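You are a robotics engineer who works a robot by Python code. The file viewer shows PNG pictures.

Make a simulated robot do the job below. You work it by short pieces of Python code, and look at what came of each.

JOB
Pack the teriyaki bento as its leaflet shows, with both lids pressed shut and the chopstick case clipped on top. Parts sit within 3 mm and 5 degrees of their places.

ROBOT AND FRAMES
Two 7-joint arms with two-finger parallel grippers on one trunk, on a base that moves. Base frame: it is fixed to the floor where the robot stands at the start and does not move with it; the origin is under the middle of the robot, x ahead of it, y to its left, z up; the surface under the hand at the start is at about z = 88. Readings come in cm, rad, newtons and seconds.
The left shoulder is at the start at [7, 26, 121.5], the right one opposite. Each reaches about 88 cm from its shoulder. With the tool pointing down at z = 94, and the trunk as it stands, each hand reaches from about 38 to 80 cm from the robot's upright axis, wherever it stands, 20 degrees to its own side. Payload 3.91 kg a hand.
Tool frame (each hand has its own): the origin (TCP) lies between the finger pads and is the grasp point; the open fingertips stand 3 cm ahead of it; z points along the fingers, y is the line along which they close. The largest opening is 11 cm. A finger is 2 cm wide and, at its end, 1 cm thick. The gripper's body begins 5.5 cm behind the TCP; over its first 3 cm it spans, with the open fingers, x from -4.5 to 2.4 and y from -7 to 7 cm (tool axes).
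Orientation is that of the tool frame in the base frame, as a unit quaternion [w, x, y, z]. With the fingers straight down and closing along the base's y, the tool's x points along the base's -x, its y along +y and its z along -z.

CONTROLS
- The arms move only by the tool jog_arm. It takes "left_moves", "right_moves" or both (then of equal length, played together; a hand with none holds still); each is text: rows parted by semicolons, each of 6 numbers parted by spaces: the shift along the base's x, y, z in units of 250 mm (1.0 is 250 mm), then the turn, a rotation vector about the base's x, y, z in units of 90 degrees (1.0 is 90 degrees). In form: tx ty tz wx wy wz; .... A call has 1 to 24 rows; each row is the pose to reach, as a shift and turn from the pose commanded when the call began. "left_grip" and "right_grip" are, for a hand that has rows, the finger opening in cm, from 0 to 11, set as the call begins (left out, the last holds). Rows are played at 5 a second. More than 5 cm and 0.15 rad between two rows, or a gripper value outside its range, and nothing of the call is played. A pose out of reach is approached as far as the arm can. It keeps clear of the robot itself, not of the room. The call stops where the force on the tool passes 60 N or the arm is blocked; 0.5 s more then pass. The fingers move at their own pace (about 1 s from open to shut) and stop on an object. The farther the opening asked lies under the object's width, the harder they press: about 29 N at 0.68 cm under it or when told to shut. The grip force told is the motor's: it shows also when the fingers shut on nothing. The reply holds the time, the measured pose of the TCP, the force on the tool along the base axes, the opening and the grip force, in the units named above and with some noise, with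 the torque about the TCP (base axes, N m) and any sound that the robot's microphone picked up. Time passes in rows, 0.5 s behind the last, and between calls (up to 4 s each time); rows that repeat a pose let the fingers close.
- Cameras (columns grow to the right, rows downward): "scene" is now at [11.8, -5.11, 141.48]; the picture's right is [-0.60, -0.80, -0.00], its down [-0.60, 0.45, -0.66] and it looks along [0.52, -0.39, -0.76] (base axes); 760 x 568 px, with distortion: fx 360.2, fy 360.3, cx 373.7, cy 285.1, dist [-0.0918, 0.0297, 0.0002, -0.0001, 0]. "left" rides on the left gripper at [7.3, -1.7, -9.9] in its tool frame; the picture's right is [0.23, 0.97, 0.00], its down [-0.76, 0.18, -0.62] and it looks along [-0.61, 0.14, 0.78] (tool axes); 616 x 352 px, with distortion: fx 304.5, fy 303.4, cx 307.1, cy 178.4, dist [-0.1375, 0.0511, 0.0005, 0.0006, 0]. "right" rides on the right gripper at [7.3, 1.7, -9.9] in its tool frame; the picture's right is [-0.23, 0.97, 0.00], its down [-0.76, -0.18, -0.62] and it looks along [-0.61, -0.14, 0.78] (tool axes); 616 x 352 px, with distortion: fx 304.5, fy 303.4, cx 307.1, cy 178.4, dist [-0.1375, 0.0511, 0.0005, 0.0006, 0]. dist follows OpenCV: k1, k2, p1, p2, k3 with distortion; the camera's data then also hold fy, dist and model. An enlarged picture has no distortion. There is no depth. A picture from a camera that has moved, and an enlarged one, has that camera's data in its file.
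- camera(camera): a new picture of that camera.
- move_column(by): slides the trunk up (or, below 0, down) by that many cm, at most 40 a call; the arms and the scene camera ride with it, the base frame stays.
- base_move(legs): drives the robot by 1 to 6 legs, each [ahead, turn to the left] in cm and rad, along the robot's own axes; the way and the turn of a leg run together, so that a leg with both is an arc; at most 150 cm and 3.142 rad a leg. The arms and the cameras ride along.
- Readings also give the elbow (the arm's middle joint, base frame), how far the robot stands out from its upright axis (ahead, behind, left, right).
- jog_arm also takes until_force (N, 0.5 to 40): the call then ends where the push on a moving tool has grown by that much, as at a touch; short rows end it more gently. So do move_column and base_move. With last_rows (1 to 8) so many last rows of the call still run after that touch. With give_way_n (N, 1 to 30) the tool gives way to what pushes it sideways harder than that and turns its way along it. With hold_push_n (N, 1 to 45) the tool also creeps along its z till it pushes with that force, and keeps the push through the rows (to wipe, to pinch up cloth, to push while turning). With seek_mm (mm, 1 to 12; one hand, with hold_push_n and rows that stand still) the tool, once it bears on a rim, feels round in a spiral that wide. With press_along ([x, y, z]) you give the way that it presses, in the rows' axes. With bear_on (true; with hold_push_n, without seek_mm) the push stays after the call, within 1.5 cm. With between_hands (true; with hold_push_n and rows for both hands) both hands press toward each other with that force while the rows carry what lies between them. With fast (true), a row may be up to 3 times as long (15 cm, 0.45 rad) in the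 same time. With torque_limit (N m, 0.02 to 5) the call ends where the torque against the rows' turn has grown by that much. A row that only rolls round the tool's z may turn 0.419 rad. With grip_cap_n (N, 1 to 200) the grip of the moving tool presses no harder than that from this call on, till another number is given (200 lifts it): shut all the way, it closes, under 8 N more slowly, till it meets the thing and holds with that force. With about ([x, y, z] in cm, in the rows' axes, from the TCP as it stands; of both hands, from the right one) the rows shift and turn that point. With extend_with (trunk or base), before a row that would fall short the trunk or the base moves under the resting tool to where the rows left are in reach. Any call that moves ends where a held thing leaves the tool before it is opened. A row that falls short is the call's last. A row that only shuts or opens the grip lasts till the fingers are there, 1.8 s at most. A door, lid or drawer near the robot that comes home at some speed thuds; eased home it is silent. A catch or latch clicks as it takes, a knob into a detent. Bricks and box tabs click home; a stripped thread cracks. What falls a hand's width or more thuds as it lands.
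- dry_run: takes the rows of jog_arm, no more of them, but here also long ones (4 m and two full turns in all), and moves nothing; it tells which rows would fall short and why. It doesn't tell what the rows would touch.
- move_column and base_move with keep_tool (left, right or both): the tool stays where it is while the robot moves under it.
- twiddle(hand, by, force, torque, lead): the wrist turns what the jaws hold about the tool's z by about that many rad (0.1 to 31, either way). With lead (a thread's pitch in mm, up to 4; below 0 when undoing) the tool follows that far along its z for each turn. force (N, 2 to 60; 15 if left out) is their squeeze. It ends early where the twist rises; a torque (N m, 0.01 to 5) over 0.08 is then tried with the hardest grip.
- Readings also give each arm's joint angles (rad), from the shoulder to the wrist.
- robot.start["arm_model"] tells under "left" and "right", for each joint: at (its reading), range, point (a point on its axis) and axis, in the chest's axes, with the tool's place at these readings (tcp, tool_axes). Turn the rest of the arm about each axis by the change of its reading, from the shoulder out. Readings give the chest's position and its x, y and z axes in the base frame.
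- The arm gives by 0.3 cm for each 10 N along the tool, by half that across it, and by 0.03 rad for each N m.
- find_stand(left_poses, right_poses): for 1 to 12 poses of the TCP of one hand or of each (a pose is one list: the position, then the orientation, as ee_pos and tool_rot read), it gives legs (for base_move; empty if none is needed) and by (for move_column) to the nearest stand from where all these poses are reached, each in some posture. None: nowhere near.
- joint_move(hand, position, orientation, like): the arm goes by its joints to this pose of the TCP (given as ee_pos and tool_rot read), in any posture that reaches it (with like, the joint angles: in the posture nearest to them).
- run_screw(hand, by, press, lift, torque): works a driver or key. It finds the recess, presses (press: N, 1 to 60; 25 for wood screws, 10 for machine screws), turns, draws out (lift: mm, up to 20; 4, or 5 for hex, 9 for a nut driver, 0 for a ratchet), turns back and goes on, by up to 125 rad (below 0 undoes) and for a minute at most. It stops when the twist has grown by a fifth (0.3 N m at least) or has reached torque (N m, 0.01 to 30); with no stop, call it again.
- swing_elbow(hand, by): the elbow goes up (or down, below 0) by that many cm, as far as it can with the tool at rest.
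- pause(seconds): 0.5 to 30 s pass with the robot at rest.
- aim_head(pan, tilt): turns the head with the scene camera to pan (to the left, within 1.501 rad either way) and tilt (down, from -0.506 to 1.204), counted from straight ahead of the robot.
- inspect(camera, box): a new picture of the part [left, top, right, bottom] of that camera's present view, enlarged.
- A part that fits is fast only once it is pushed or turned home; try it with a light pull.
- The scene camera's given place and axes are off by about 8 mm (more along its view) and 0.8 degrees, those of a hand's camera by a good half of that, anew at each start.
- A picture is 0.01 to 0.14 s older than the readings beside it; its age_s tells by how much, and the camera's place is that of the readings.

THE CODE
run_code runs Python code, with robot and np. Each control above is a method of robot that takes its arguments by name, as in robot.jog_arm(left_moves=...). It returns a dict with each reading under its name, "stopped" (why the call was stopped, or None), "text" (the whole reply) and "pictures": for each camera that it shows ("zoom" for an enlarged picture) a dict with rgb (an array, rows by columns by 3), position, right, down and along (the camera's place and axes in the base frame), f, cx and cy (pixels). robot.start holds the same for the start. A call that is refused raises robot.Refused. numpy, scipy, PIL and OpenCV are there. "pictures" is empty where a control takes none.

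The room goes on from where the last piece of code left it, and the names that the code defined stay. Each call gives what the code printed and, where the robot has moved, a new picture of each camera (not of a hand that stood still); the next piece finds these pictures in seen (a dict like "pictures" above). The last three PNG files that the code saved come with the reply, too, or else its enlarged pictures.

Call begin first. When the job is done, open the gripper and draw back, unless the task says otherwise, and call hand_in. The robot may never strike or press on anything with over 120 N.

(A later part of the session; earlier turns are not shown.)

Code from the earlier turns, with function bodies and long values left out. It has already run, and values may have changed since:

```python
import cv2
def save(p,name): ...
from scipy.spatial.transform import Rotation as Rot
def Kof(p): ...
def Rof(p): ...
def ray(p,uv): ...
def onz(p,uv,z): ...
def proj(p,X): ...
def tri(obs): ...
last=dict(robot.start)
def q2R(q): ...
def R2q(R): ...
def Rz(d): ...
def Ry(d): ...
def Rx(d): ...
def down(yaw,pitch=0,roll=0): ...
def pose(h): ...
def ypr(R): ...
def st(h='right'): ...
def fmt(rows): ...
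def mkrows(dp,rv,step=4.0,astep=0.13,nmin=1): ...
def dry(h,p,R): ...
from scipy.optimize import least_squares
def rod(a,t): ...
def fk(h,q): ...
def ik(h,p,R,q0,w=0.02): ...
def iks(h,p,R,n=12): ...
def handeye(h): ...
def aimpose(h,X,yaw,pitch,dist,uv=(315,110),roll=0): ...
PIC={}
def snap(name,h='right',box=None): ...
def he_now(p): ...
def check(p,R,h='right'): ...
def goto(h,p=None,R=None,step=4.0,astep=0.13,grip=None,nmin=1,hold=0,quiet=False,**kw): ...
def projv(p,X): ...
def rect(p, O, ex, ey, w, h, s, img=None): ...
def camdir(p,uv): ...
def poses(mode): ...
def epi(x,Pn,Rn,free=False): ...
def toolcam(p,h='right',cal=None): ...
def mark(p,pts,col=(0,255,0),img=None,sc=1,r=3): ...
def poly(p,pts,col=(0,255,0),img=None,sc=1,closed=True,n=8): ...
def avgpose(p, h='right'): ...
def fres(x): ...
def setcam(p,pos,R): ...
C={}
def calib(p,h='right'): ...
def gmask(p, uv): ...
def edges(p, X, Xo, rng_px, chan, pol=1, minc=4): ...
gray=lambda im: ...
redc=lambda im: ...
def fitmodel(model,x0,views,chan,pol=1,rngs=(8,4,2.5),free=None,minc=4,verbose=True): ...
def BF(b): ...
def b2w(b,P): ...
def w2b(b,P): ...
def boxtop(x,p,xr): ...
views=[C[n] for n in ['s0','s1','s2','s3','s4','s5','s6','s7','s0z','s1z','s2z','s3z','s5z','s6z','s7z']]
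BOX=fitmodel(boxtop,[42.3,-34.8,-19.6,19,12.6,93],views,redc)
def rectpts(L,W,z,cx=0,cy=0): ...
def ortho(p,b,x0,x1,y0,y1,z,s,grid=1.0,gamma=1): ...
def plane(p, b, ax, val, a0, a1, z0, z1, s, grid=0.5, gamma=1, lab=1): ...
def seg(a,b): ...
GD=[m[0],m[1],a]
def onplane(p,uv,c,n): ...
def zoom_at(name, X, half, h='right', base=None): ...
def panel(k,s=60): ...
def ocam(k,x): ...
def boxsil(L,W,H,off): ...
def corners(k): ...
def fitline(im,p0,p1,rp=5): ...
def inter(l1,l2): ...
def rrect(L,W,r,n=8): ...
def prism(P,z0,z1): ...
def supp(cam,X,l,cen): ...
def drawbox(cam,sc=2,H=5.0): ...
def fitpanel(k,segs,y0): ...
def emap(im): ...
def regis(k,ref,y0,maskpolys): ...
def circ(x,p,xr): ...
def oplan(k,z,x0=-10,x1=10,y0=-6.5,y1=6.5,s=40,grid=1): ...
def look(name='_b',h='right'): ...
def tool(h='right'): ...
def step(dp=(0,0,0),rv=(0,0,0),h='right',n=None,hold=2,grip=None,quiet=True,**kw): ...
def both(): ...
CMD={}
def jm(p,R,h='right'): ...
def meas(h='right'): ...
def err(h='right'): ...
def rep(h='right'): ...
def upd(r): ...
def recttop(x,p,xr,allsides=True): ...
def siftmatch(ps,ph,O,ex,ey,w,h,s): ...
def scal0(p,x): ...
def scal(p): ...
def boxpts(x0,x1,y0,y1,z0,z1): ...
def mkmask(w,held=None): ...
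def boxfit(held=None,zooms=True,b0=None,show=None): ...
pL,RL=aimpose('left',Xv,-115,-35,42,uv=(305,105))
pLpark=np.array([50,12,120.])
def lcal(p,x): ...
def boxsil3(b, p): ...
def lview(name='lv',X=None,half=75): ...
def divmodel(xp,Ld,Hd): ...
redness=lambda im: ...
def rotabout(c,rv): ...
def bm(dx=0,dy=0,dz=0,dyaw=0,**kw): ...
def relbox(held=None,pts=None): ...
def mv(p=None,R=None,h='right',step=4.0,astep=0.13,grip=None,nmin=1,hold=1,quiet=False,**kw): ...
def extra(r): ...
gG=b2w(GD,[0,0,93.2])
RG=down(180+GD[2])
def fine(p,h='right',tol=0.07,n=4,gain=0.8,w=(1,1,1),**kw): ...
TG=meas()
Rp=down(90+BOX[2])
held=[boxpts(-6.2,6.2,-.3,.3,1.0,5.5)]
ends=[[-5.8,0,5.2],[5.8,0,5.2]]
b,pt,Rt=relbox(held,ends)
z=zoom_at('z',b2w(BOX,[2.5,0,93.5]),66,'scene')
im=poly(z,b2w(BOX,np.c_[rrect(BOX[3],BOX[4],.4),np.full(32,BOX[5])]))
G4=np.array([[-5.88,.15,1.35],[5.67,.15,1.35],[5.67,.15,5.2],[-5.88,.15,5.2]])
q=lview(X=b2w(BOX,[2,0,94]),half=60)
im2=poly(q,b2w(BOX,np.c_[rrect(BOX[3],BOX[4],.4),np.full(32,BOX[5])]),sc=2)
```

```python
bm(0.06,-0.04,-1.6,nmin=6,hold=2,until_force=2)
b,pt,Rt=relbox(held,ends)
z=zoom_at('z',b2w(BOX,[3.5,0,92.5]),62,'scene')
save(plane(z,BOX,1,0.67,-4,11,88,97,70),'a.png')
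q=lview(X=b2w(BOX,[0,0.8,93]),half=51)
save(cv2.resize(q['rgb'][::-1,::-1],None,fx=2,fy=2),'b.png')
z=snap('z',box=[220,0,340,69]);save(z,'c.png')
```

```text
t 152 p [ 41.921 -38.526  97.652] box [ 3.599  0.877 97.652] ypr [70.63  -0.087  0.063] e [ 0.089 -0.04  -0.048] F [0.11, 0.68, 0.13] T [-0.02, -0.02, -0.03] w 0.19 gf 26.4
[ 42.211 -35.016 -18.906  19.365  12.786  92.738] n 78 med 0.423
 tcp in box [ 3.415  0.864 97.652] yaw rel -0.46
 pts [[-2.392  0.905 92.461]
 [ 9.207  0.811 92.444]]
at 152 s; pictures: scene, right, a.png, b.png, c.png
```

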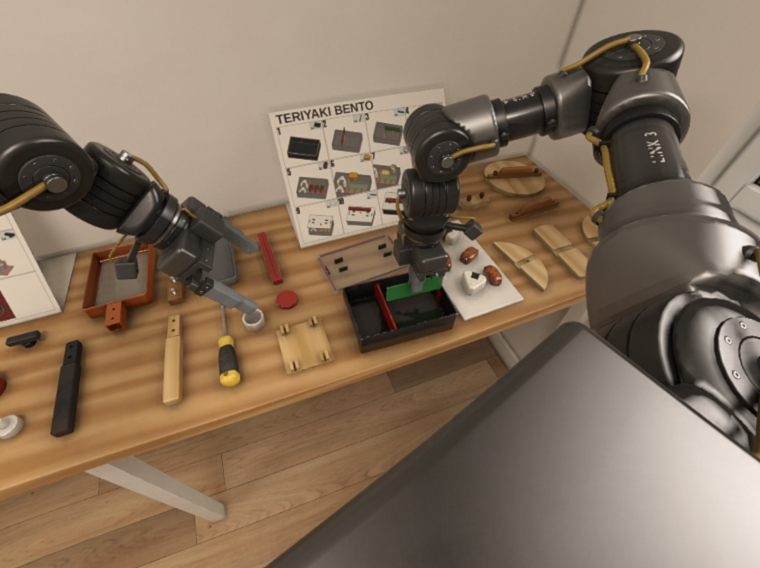

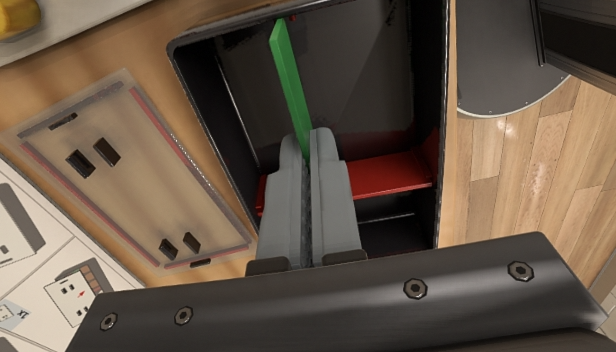

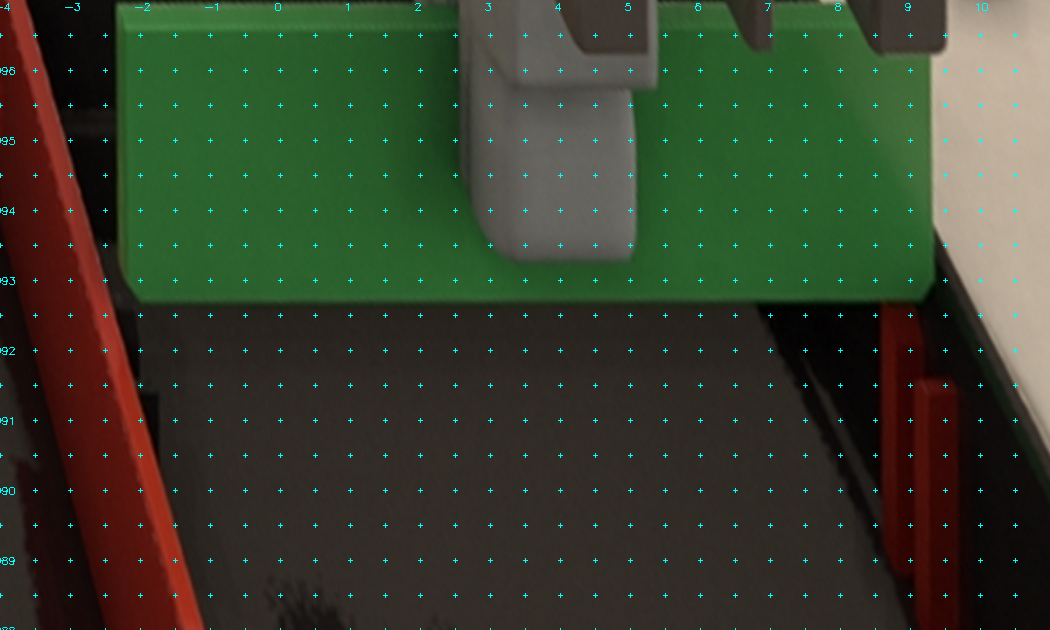

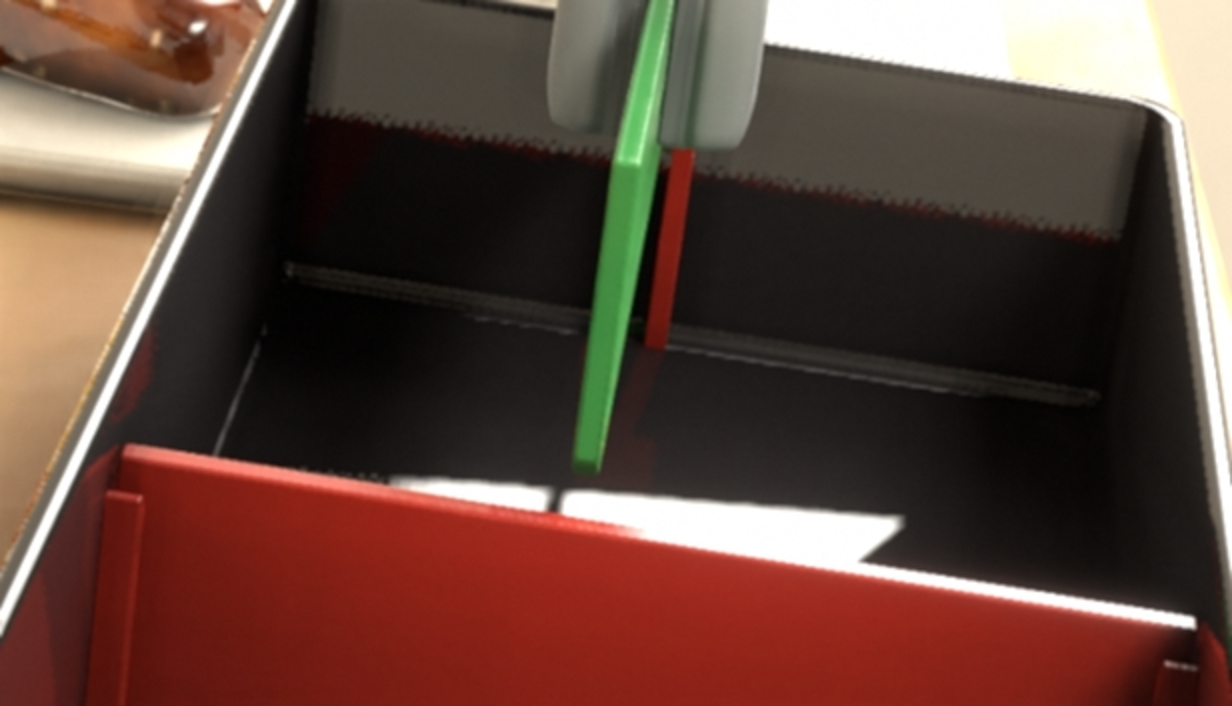

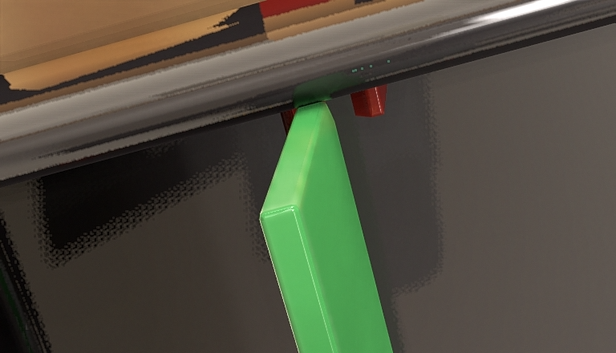

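```python
zz=calib(PIC['z'])
a=plane(q,BOX,0,-2.35,-7,7,90,97,80)
b_=plane(zz,BOX,0,8.9,-1,3,86,93,80);
def hit(p,uv,b,ax,val):
    o,M=BF(b);return w2b(b,onplane(p,uv,b2w(b,np.eye(3)[ax]*val),M[ax]))
print(w2b(BOX,onz(zz,[(283,125),(354,115),(385,113)],88.3)))
pt,Rt=zz['tool'];print(w2b(BOX,onz(zz,[(297,106),(328,101)],pt[2]-5.0)),w2b(BOX,onz(zz,[(261,210),(298,206)],pt[2]-1.35)))
save(a,'a.png')
```

```text
[[ 8.473  1.753 88.3  ]
 [ 8.38   0.887 88.3  ]
 [ 8.314  0.518 88.3  ]]
[[ 9.317  0.994 92.652]
 [ 9.29   0.704 92.652]] [[ 9.313  0.992 96.302]
 [ 9.277  0.726 96.302]]
at 152 s; pictures: a.png
```

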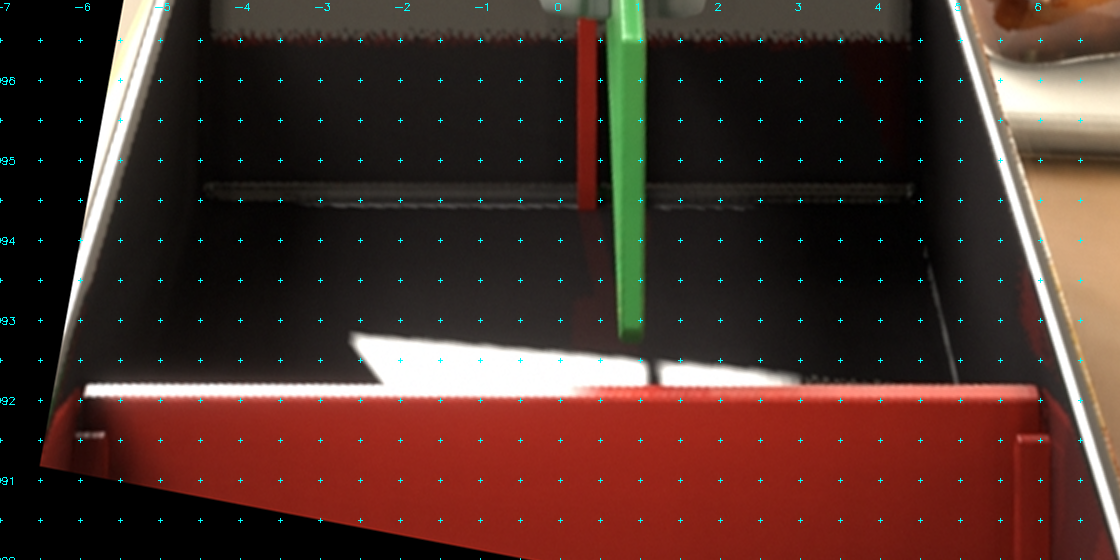

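```python
r=bm(0.0,-0.02,-1.8,nmin=12,hold=2,until_force=3)
if not r['stopped']:
    r=bm(0,0,-3.1,nmin=20,hold=2,until_force=5)
z=zoom_at('z',b2w(BOX,[3.5,0,92.5]),62,'scene');save(z,'a.png')
q=lview(X=b2w(BOX,[0,0.8,92]),half=60);save(q['rgb'][::-1,::-1],'b.png')
```

```text
t 155 p [ 41.896 -38.52   95.914] box [ 3.601  0.851 95.914] ypr [70.671 -0.068  0.09 ] e [ 0.083 -0.04   0.014] F [-0.1, -0.39, -0.11] T [-0.01, 0.01, -0.01] w 0.19 gf 26.4
  >> ['stopped in row 19 (right hand): the force on the tool changed by as much as was asked']
t 160 p [ 41.873 -38.429  93.319] box [ 3.522  0.799 93.319] ypr [70.73  -0.156  0.195] e [0.06  0.051 0.   ] F [-0.4, 0.0, 0.7] T [0.07, 0.02, -0.01] w 0.19 gf 26.7
at 160 s; pictures: scene, right, a.png, b.png
```

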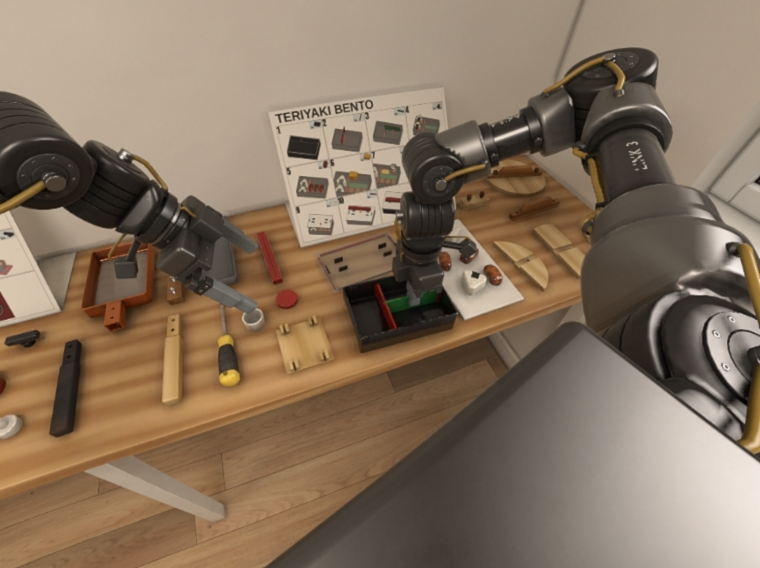

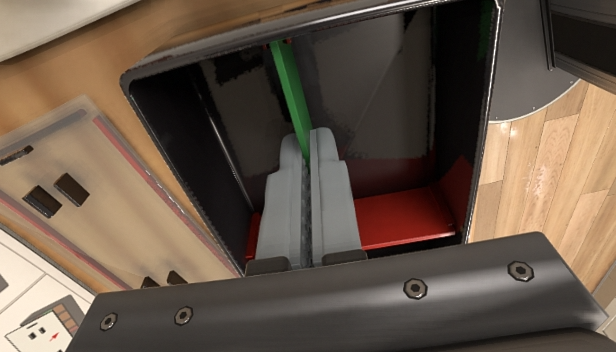

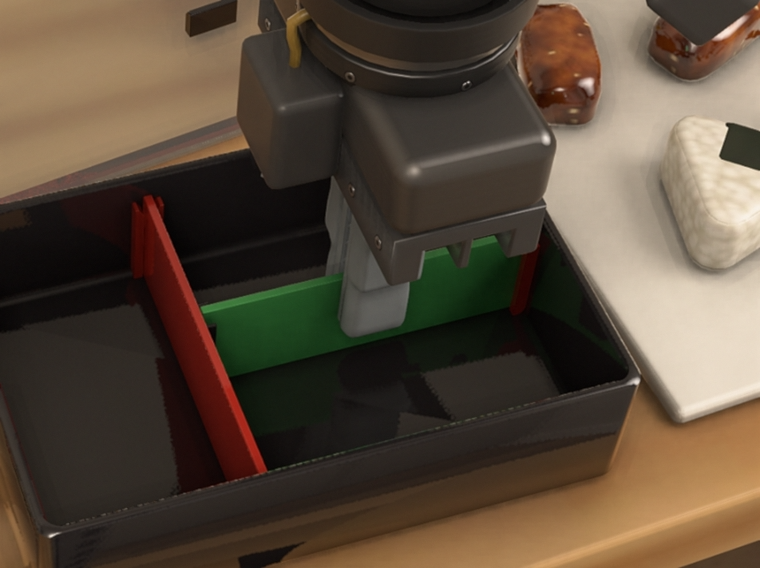

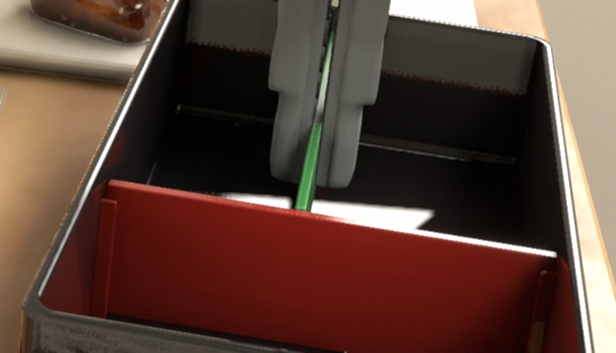

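```python
mv(grip=2.0,hold=4)
bm(0,0,8,nmin=4)
def topview(name,Xb,yaw,pitch=20,dist=25,half=None,grip=None,uv=(315,105)):
    p,R=aimpose('right',b2w(BOX,Xb),yaw,pitch,dist,uv)
    e,mg=check(p,R)
    if e>0.1: print('unreachable',name,e);return None
    mv(p,R,hold=2,quiet=True,grip=grip)
    c=look(name);c['gm']=mkmask(last['right_grip_width'])
    if half:
        z=zoom_at(name+'z',b2w(BOX,Xb),half,base=PIC[name]);z['gm']=c['gm'];return z
    return c
c=topview('v',[0,0,92],71,15,30,grip=11)
b,_=boxfit();
o1=ortho(C['bf'],b,-10.5,10.5,-7,7,92.15,40,gamma=.7)
A=[topview('A%d'%i,[19.7,17.5,91],y,pt_,22,half=75) for i,(y,pt_) in enumerate([(80,20),(160,10),(240,15)])]
B=[topview('B%d'%i,[17.9,2,91],y,pt_,22,half=75) for i,(y,pt_) in enumerate([(240,15),(160,10),(80,20)])]
save(o1,'a.png')
save(np.vstack([np.hstack([ortho(z,BOX,16,24,13.5,21.5,91.2,55) for z in A if z]),np.hstack([ortho(z,BOX,14,22,-2,6,91.2,55) for z in B if z])]),'b.png')
```

```text
t 161 p [ 41.886 -38.438  93.303] box [ 3.526  0.814 93.303] ypr [70.723 -0.156  0.097] e [ 0.072  0.042 -0.016] F [-0.16, 0.1, 0.21] T [0.02, 0.0, 0.01] w 1.99 gf 0.2
t 163 p [ 41.876 -38.602 101.265] box [  3.684   0.859 101.265] ypr [70.623 -0.207  0.093] e [ 0.062 -0.122 -0.055] F [-0.2, -0.2, 0.2] T [0.0, -0.02, 0.01] w 1.99 gf 0.0
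[ 42.194 -34.883 -19.289  19.365  12.786  92.738] n 182 med 0.284
at 181 s; pictures: scene, right, a.png, b.png
```

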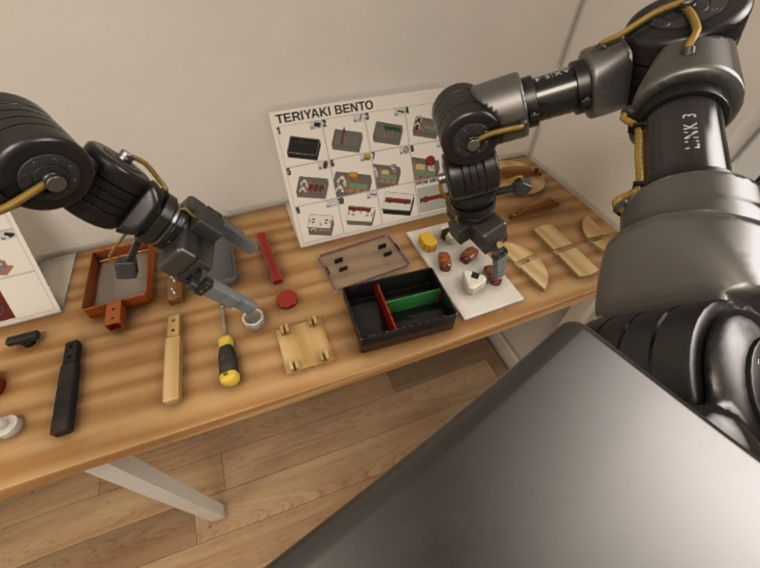

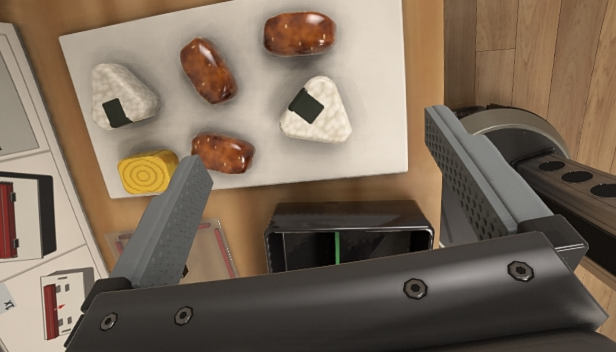

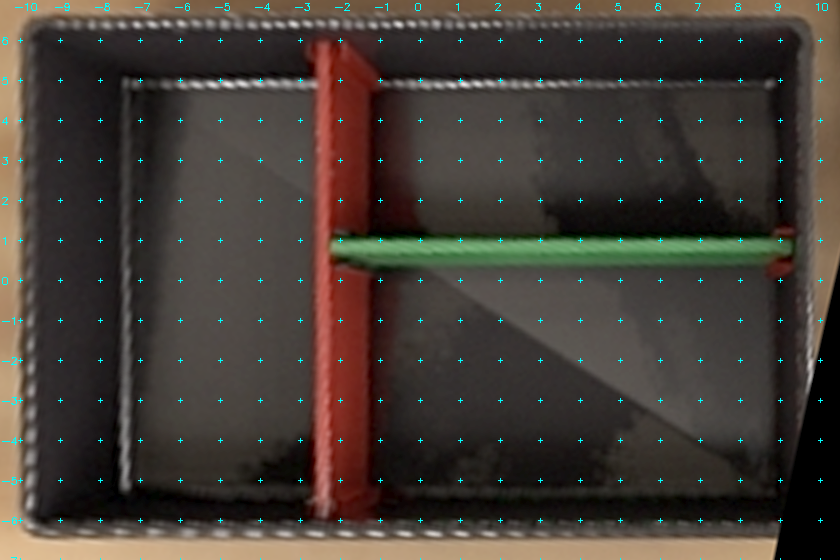

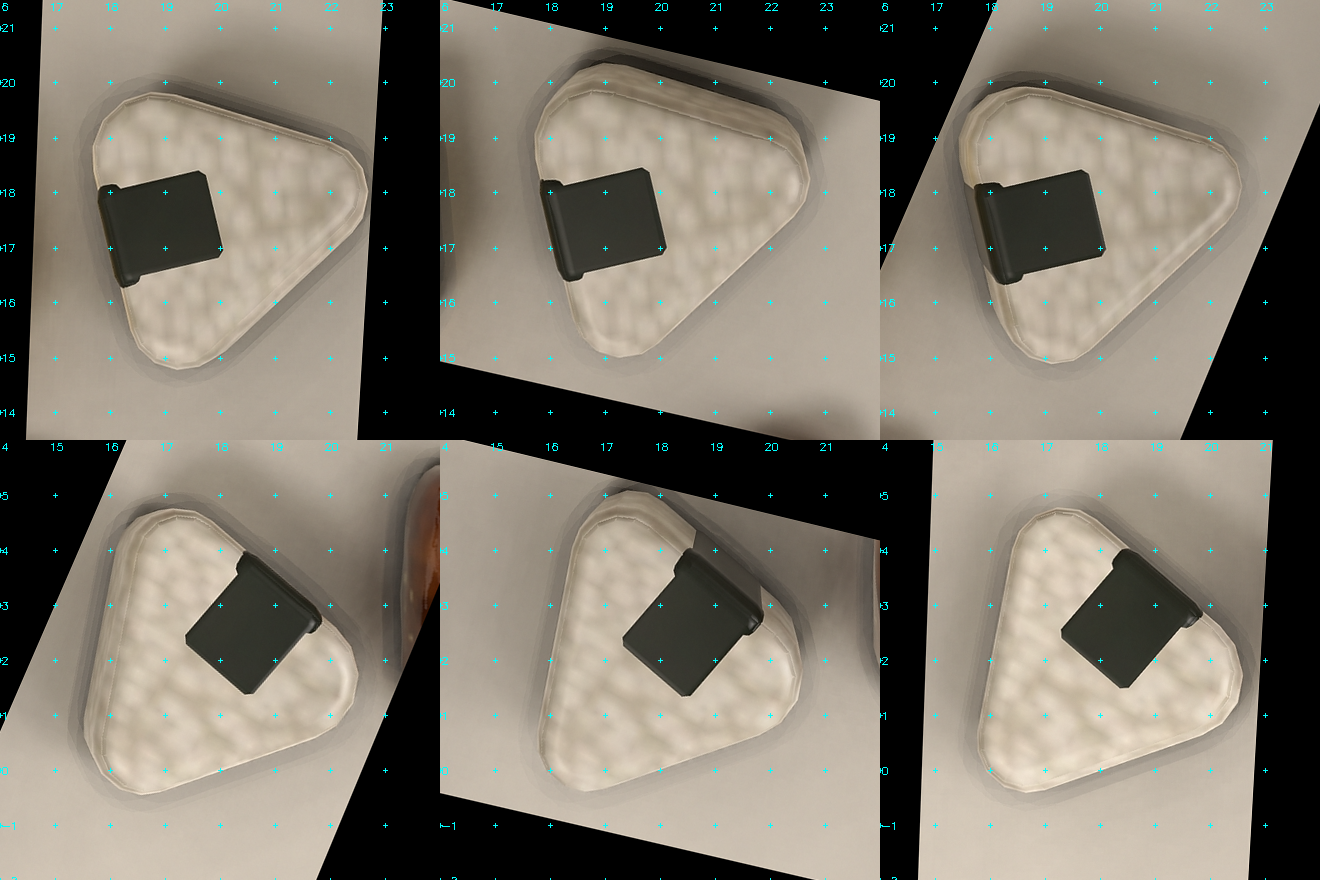

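```python
def tri_outline(rho=0.857,r=1.1,n=10):
    P=[]
    for k in range(3):
        a0=np.radians(90+120*k)
        for a in np.linspace(a0-np.pi/3,a0+np.pi/3,n): P.append([2*rho*np.cos(a0)+r*np.cos(a),2*rho*np.sin(a0)+r*np.sin(a)])
    return np.array(P)
# object frame as for the box: [x,y,heading of the apex]; local y = apex direction
def nori(x,p,xr):
    zt,hw=x[3:5];X=[];Tt=[];Oo=[]
    for sg in(-1,1):
        for s in np.linspace(-1.45,-.25,16):
            P=np.array([sg*hw,s,zt]);X.append(P);Tt.append(P+[0,.05,0]);Oo.append(P+[.05*sg,0,0])
    for s in np.linspace(-.6,.6,16):
        P=np.array([s,-.07,zt]);X.append(P);Tt.append(P+[.05,0,0]);Oo.append(P+[0,.05,0])
    return b2w(x,X),b2w(x,Tt),b2w(x,Oo)
def mkobj(xb,yb,ang,b=None):
    # ang: direction of the local y axis, in degrees from the box's +x
    b=BOX if b is None else b
    w=b2w(b,[xb,yb,0]);return [w[0],w[1],b[2]-90+ang]
def inbox(x,b=None):
    b=BOX if b is None else b
    return np.r_[w2b(b,[x[0],x[1],0])[:2],(x[2]-b[2]+90+180)%360-180]
OA=fitmodel(nori,mkobj(19.94,17.63,12.7)+[91.2,.8],A,gray,rngs=(4,2,1.2))
OB=fitmodel(nori,mkobj(17.9,1.87,229)+[91.2,.8],B,gray,rngs=(4,2,1.2))
print(inbox(OA),inbox(OB))
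TO=tri_outline()
def ov(z,x,zt):
    im=poly(z,b2w(x,np.c_[TO,np.full(30,zt)]),n=2);return im
save(np.vstack([np.hstack([ov(z,OA,90.9)[:,130:490] for z in A]),np.hstack([ov(z,OB,90.9)[:,130:490] for z in B])]),'a.png')
# plate height and chicken / egg tops
print(tri([(C['f0'],(183,60)),(C['f2'],(190,113)),(C['f4'],(466,58)),(C['f3'],(224,18))][:1]+[(C['f4'],(466,58))]))
```

```text
[ 52.368 -59.574 -96.179  91.113   0.816] n 128 med 0.114
[ 38.17  -52.287 119.968  91.574   0.8  ] n 144 med 0.158
[20.025 17.679 13.071] [  17.826    1.872 -130.782]
(array([ 56.075, -66.727,  88.226]), [array([-0.5, -0.3]), array([-0.6,  0.1])])
at 181 s; pictures: a.png
```

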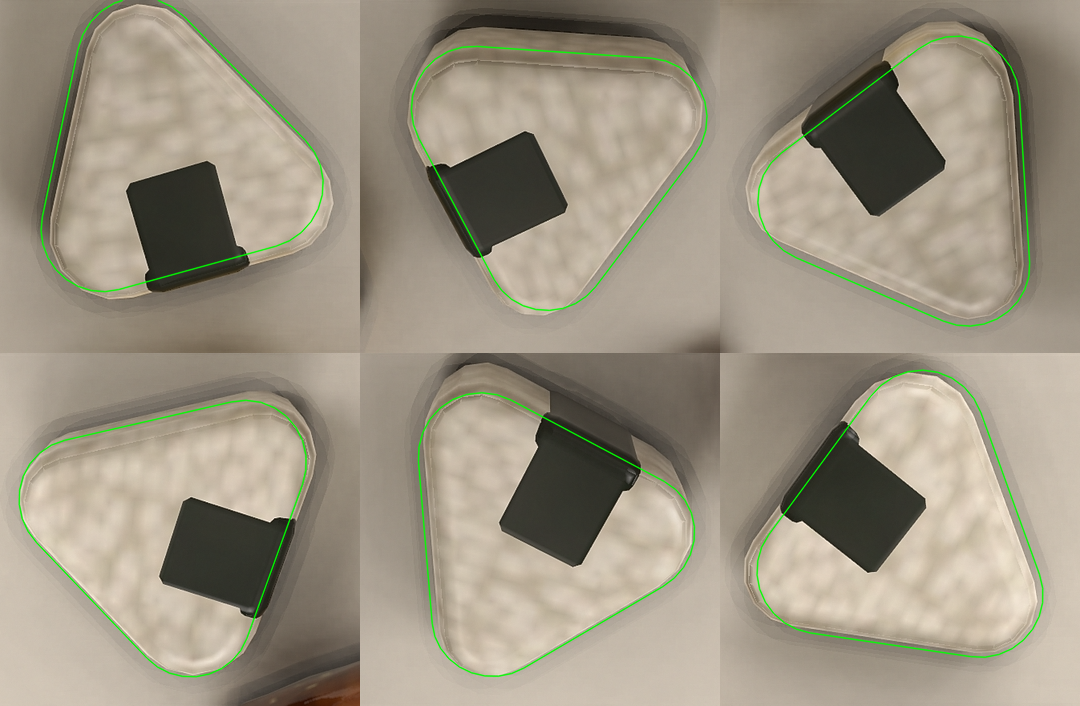

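```python
def nori(x,p,xr):
    zt,hw=x[3:5];X=[];Tt=[];Oo=[]
    for sg in(-1,1):
        for s in np.linspace(-1.3,-.15,16):
            P=np.array([sg*hw,s,zt]);X.append(P);Tt.append(P+[0,.05,0]);Oo.append(P+[.05*sg,0,0])
    for s in np.linspace(-.6,.6,16):
        P=np.array([s,.05,zt]);X.append(P);Tt.append(P+[.05,0,0]);Oo.append(P+[0,.05,0])
    return b2w(x,X),b2w(x,Tt),b2w(x,Oo)
OA[3]=OB[3]=91.3
OA=fitmodel(nori,OA,A,gray,rngs=(4,2,1.2),free=[0,1,2,4]);OB=fitmodel(nori,OB,B,gray,rngs=(4,2,1.2),free=[0,1,2,4])
print(inbox(OA),inbox(OB))
gA=b2w(OA,[0,0.42,93.0])
for ph in (OA[2]+90,OA[2]+270):
    print(ph,dry('right',gA+[0,0,5],down(ph)))
```

```text
[ 52.4   -59.424 -96.306  91.3     0.807] n 144 med 0.64
[ 38.159 -52.377 119.981  91.3     0.813] n 112 med 0.057
[19.873 17.659 12.944] [  17.915    1.891 -130.769]
-6.306069004123373 every row is in reach
173.69393099587663 every row is in reach
at 181 s; pictures: scene
```

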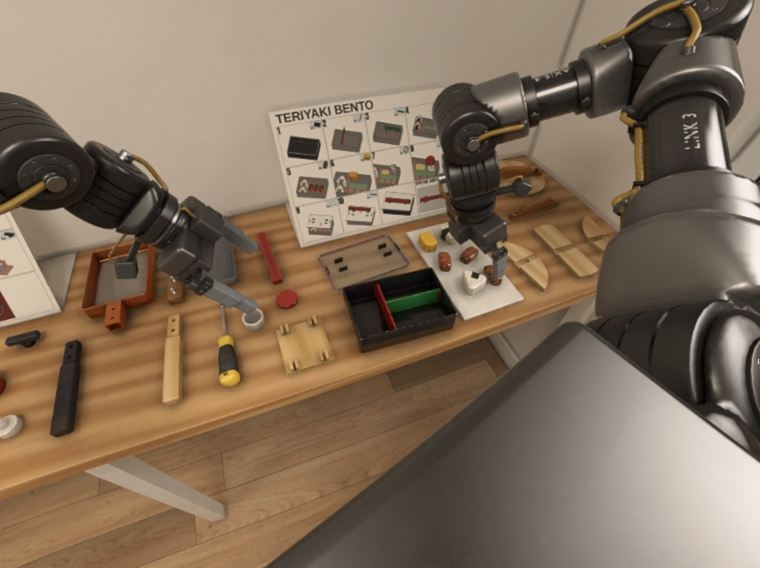

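```python
RA=down(OA[2]+90)
mv(gA+[0,0,9],RA,grip=6.0)
mv(gA+[0,0,3],hold=2)
def seeoni(x0,free=(0,1,2),half=80,name='z',show=None):
    z=zoom_at(name,[x0[0],x0[1],x0[3]],half);z['gm']=mkmask(last['right_grip_width'])
    x=fitmodel(nori,x0,[z],gray,rngs=(6,3,1.5),free=list(free))
    pt,Rt=z['tool'];print('  centroid in tool',Rt.T@(np.array([x[0],x[1],x[3]])-pt),'ang',(x[2]+90-ypr(Rt)[0]+90)%180-90)
    if show: save(ov(z,x,x[3]-.3),show)
    return x,z
x,z=seeoni(OA,show='a.png')
pt,Rt=z['tool'];d=b2w(x,[0,.42,93.0])-pt;print(d)
```

```text
t 184 p [ 52.295 -59.928 102.044] box [ 20.384  17.727 102.044] ypr [-6.299  0.065  0.085] e [-0.059 -0.087  0.044] F [0.0, 0.4, 0.0] T [-0.06, 0.0, 0.0] w 6.01 gf 0.0
t 185 p [ 52.554 -59.751  96.151] box [20.131 17.912 96.151] ypr [-6.279 -0.011  0.033] e [0.2   0.091 0.151] F [0.52, -0.2, -0.95] T [0.02, 0.0, 0.01] w 6.01 gf 0.1
[ 52.591 -59.403 -96.292  91.3     0.807] n 48 med 0.297
  centroid in tool [0.002 0.347 4.852] ang -0.013897888709294648
[-0.009 -0.07  -3.151]
at 185 s; pictures: scene, right, a.png
```

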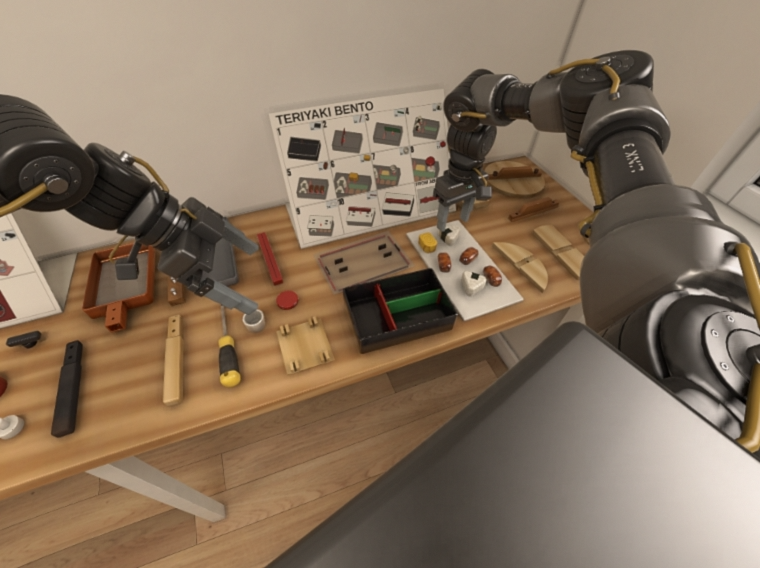

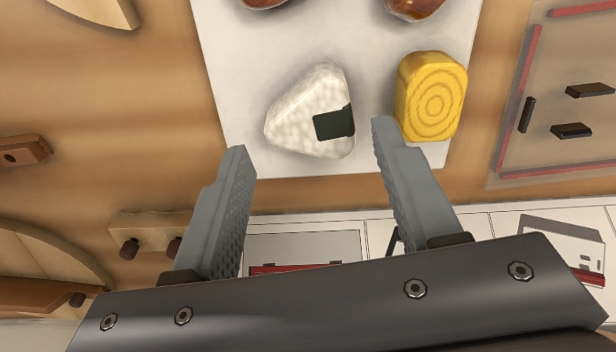

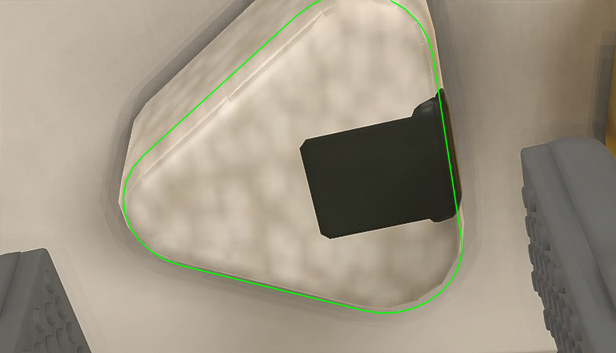

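```python
mv(CMD['right'][0]+d,until_force=3,hold=2)
x,z=seeoni(x)
mv(grip=0,hold=10,grip_cap_n=6)
x,z=seeoni(x)
mv(CMD['right'][0]+[0,0,2],nmin=4,hold=1)
x[3]+=2
x,z=seeoni(x,free=(0,1,2,3),show='a.png')
```

```text
t 187 p [ 52.509 -59.933  92.958] box [20.318 17.93  92.958] ypr [-6.294  0.014  0.031] e [ 0.164 -0.021  0.11 ] F [-0.58, 0.29, -0.15] T [0.02, 0.01, -0.02] w 6.01 gf 0.0
[ 52.552 -59.474 -96.249  91.3     0.807] n 48 med 0.207
  centroid in tool [0.006 0.461 1.658] ang 0.04528492221611202
t 190 p [ 52.542 -59.978  92.988] box [20.349 17.975 92.988] ypr [-6.291  0.032  0.12 ] e [ 0.197 -0.066  0.139] F [0.14, 0.19, 0.32] T [0.01, -0.02, 0.0] w 4.84 gf 7.7
[ 52.57  -59.545 -96.288  91.3     0.807] n 48 med 0.114
  centroid in tool [0.018 0.43  1.689] ang 0.0028706167386758352
t 191 p [ 52.469 -59.874  94.937] box [20.275 17.872 94.937] ypr [-6.301  0.043  0.091] e [0.124 0.038 0.088] F [0.4, 0.4, -0.5] T [-0.01, 0.02, -0.02] w 4.84 gf 7.6
[ 52.453 -59.43  -96.278  93.313   0.807] n 48 med 0.009
  centroid in tool [0.064 0.437 1.625] ang 0.023183590192957126
at 191 s; pictures: scene, right, a.png
```

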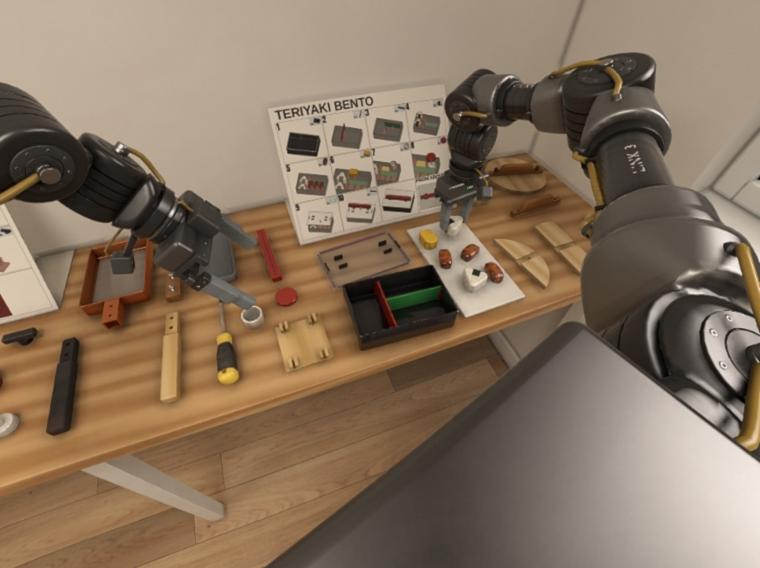

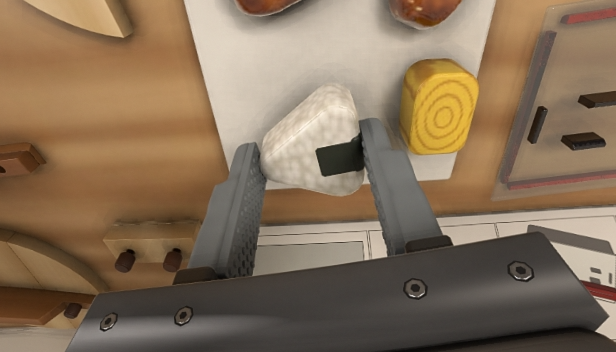

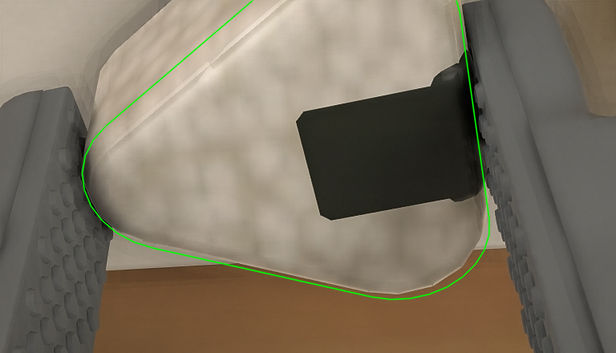

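```python
BOX[:3]=[42.25,-34.85,-19.25]
mv(CMD['right'][0]+[0,0,6],nmin=2,quiet=True)
Rp=down(90+BOX[2])
mv(b2w(BOX,[-6.02,1.45,101]),Rp,step=3)
mv(b2w(BOX,[-6.02,1.45,98.5]),Rp,hold=2)
heldO=[boxpts(-2.8,2.8,-2.5,2.5,1.3,4.6)]
def onihand(z0=1.65,show=None):
    pt,Rt=meas();c=pt+Rt@[0,.43,z0];x0=[c[0],c[1],ypr(Rt)[0]-90,c[2],.807]
    return seeoni(x0,free=(0,1,2,3),show=show)
x,z=onihand(show='a.png')
b,pt,Rt=relbox(heldO,[[0,.43,4.4]]);print(inbox(x,b))
save(poly(C['bf'],b2w(b,np.c_[rrect(b[3],b[4],.4),np.full(32,b[5])]),sc=2),'b.png')
```

```text
t 195 p [ 45.48  -29.798 101.126] box [ -5.834   1.384 101.126] ypr [70.828  0.121  0.056] e [-0.124 -0.154  0.126] F [-0.4, 0.6, 0.3] T [0.02, 0.01, 0.0] w 4.84 gf 7.4
t 196 p [ 45.601 -29.637  98.714] box [-6.026  1.445 98.714] ypr [70.752  0.168  0.069] e [-0.003  0.008  0.214] F [0.19, 0.24, -0.91] T [0.0, -0.01, 0.01] w 4.84 gf 7.6
[ 45.171 -29.547 -19.157  97.071   0.807] n 48 med 0.016
  centroid in tool [0.052 0.434 1.644] ang 0.09118766087192398
[ 42.251 -35.014 -18.41   19.365  12.786  92.738] n 46 med 0.669
 tcp in box [-6.16   1.481 98.714] yaw rel -0.84
 pts [[-6.154  1.045 94.315]]
[-6.11   1.044 89.252]
at 196 s; pictures: scene, right, a.png, b.png
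```

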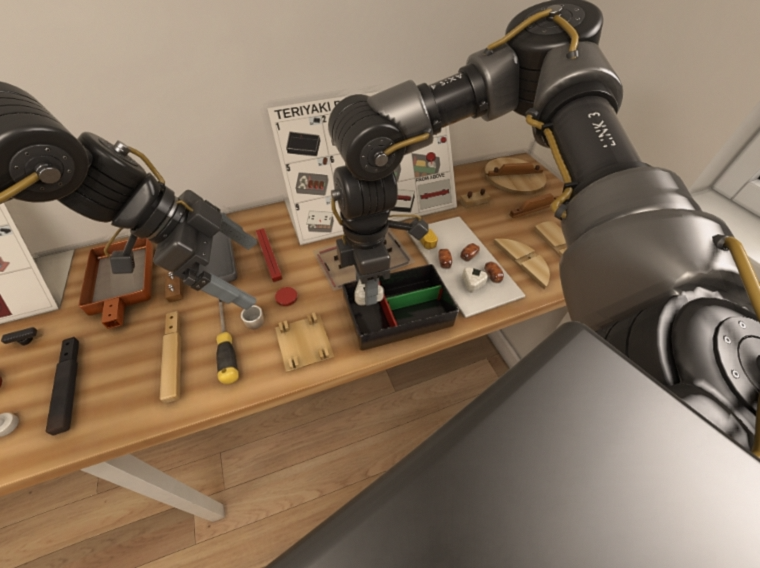

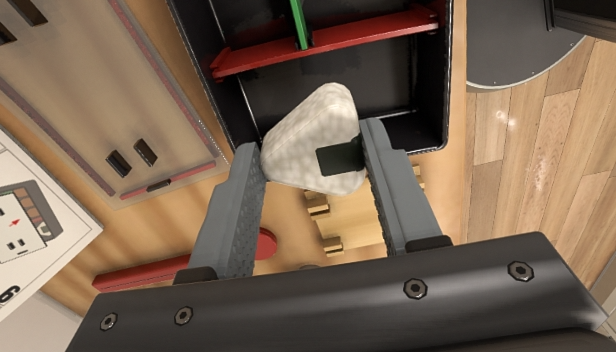

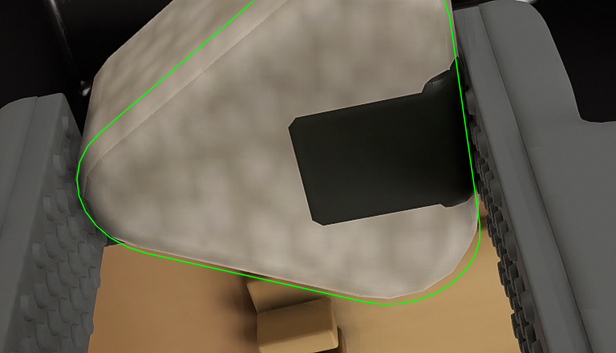

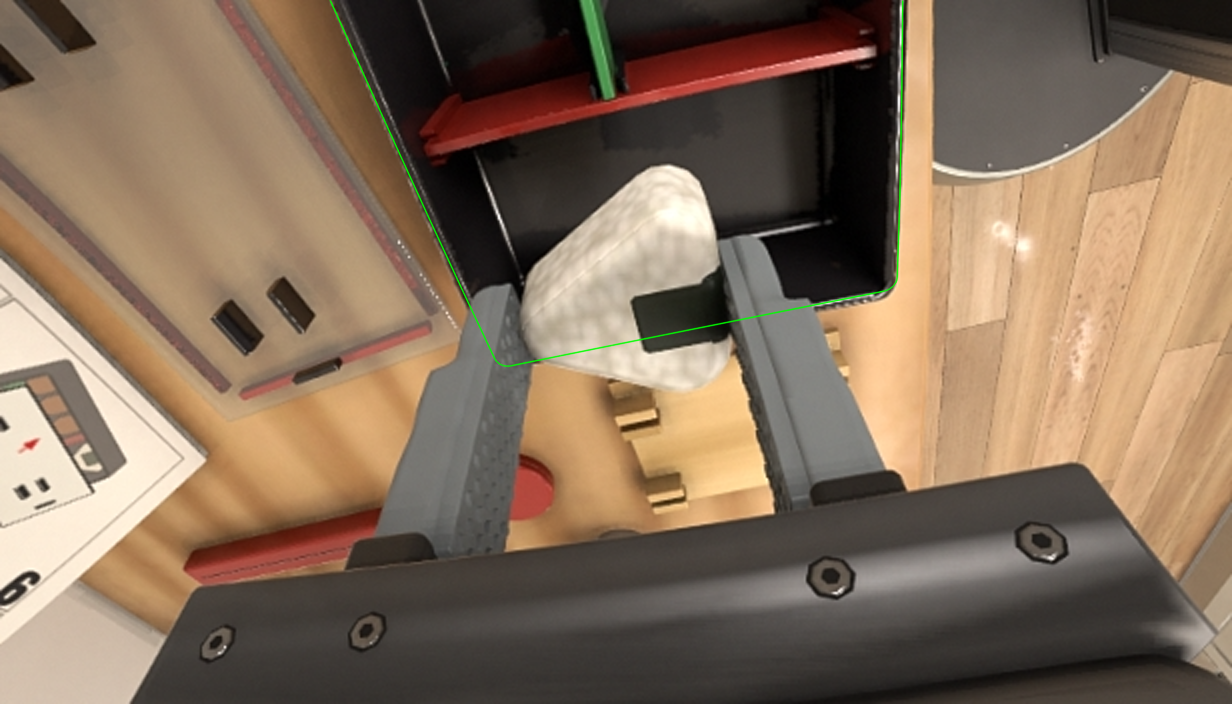

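```python
def fitmulti(models,x0,views,rngs=(8,4,2.5),free=None,verbose=True,prior=None):
    x=np.array(x0,float);x00=x.copy();free=list(range(len(x))) if free is None else free
    for rp in rngs:
        obs=[]
        for p in views:
            for model,chan,pol,minc in models:
                X,Xt,Xo=model(x,p,x)
                if len(X)==0: continue
                idx,uv,n=edges(p,X,(Xt,Xo),rp*max(1,(p['f']/304)**0.7),chan,pol,minc)
                if len(idx): obs.append((model,p,idx,uv,n))
        xr=x.copy()
        def f(y):
            z=xr.copy();z[free]=y
            r=[((projv(p,model(z,p,xr)[0][idx])-uv)*n).sum(1)/(p['f']/304)**0.7 for model,p,idx,uv,n in obs]
            if prior is not None: r.append((y-x00[free])/prior)
            return np.concatenate(r)
        s=least_squares(f,x[free],loss='cauchy',f_scale=0.5,x_scale=0.1);x[free]=s.x
    if verbose: print('  fit',x,'n',len(s.fun),'med',np.median(np.abs(s.fun)).round(3))
    return x
chroma=lambda im:im[...,0]-im[...,2]
redm=lambda im:im[...,0]-np.maximum(im[...,1],im[...,2])*1.6
grnm=lambda im:im[...,1]-np.maximum(im[...,0],im[...,2])
def rededge(x,p,xr):
    c=w2b(xr,p['position']);X=[];Tt=[];Oo=[]
    for sg in(-1,1):
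        if sg*(c[0]+2.47)>0.15: continue
        for s in np.r_[np.linspace(-5.2,-.1,14),np.linspace(1.8,5.2,10)]:
            P=np.array([-2.47+sg*.15,s,92.12]);X.append(P);Tt.append(P+[0,.1,0]);Oo.append(P+[.1*sg,0,0])
    return b2w(x,X),b2w(x,Tt),b2w(x,Oo)
def grnedge(x,p,xr):
    c=w2b(xr,p['position']);X=[];Tt=[];Oo=[]
    for sg in(-1,1):
        if sg*(c[1]-.83)>0.15: continue
        for s in np.linspace(-1.5,8.5,24):
            P=np.array([s,.83+sg*.15,92.12]);X.append(P);Tt.append(P+[.1,0,0]);Oo.append(P+[0,.1*sg,0])
    return b2w(x,X),b2w(x,Tt),b2w(x,Oo)
BM=[(boxtop,chroma,1,4),(rededge,redm,-1,3),(grnedge,grnm,-1,3)]
def boxtop(x,p,xr):
    L,W,zt=x[3:6];c=w2b(xr,p['position']);X=[];Tt=[];Oo=[]
    for ax,sg in((0,1),(0,-1),(1,1),(1,-1)):
        if sg*c[ax]>xr[3+ax]/2-0.8: continue
        n=np.zeros(3);n[ax]=sg;t=np.zeros(3);t[1-ax]=1
        for s in np.linspace(-.45,.45,40):
            P=n*x[3+ax]/2+t*s*x[4-ax]+[0,0,zt];X.append(P);Tt.append(P+.1*t);Oo.append(P+.1*n)
    if not X: return [],[],[]
    return b2w(x,X),b2w(x,Tt),b2w(x,Oo)
BM[0]=(boxtop,chroma,1,4)
print('shape from the survey');Bs=fitmulti(BM[:1],BOX,views,rngs=(4,2.5))
BOX[3:]=Bs[3:]
def drawboxw(c,b,sc=2,img=None):
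    im=poly(c,b2w(b,np.c_[rrect(b[3],b[4],.4),np.full(32,b[5])]),sc=sc,img=img)
    poly(c,b2w(b,rectpts(.3,11.9,92.12,-2.47,0)),(0,255,255),im,sc);poly(c,b2w(b,rectpts(11.55,.3,92.12,3.52,.83)),(255,0,255),im,sc);return im
def boxfit(held=None,b0=None,show=None):
    b0=BOX if b0 is None else b0
    c=look('bf');c['gm']=mkmask(last['right_grip_width'],held);V=[c]
    for i,b in enumerate([[0,0,308,176],[308,0,616,176],[0,140,308,316],[308,140,616,316],[154,0,462,176]]):
        z=calib(snap('_z',box=b));z['gm']=c['gm'];V.append(z)
    b=fitmulti(BM,b0,V,free=[0,1,2],rngs=(7,4,2.5),prior=np.array([1,1,2.]))
    if show: save(drawboxw(c,b),show)
    return b,c['tool']
b,pt,Rt=relbox(heldO,[[0,.43,4.4]]);print(inbox(x,b))
save(drawboxw(C['bf'],b),'b.png')
```

```text
shape from the survey
  fit [ 42.281 -34.922 -19.131  19.365  12.757  92.813] n 1549 med 0.19
  fit [ 42.216 -34.848 -19.88   19.365  12.757  92.813] n 203 med 0.705
 tcp in box [-6.052  1.411 98.714] yaw rel 0.63
 pts [[-6.034  0.976 94.315]]
[-5.99   0.976 90.723]
at 196 s; pictures: b.png
```

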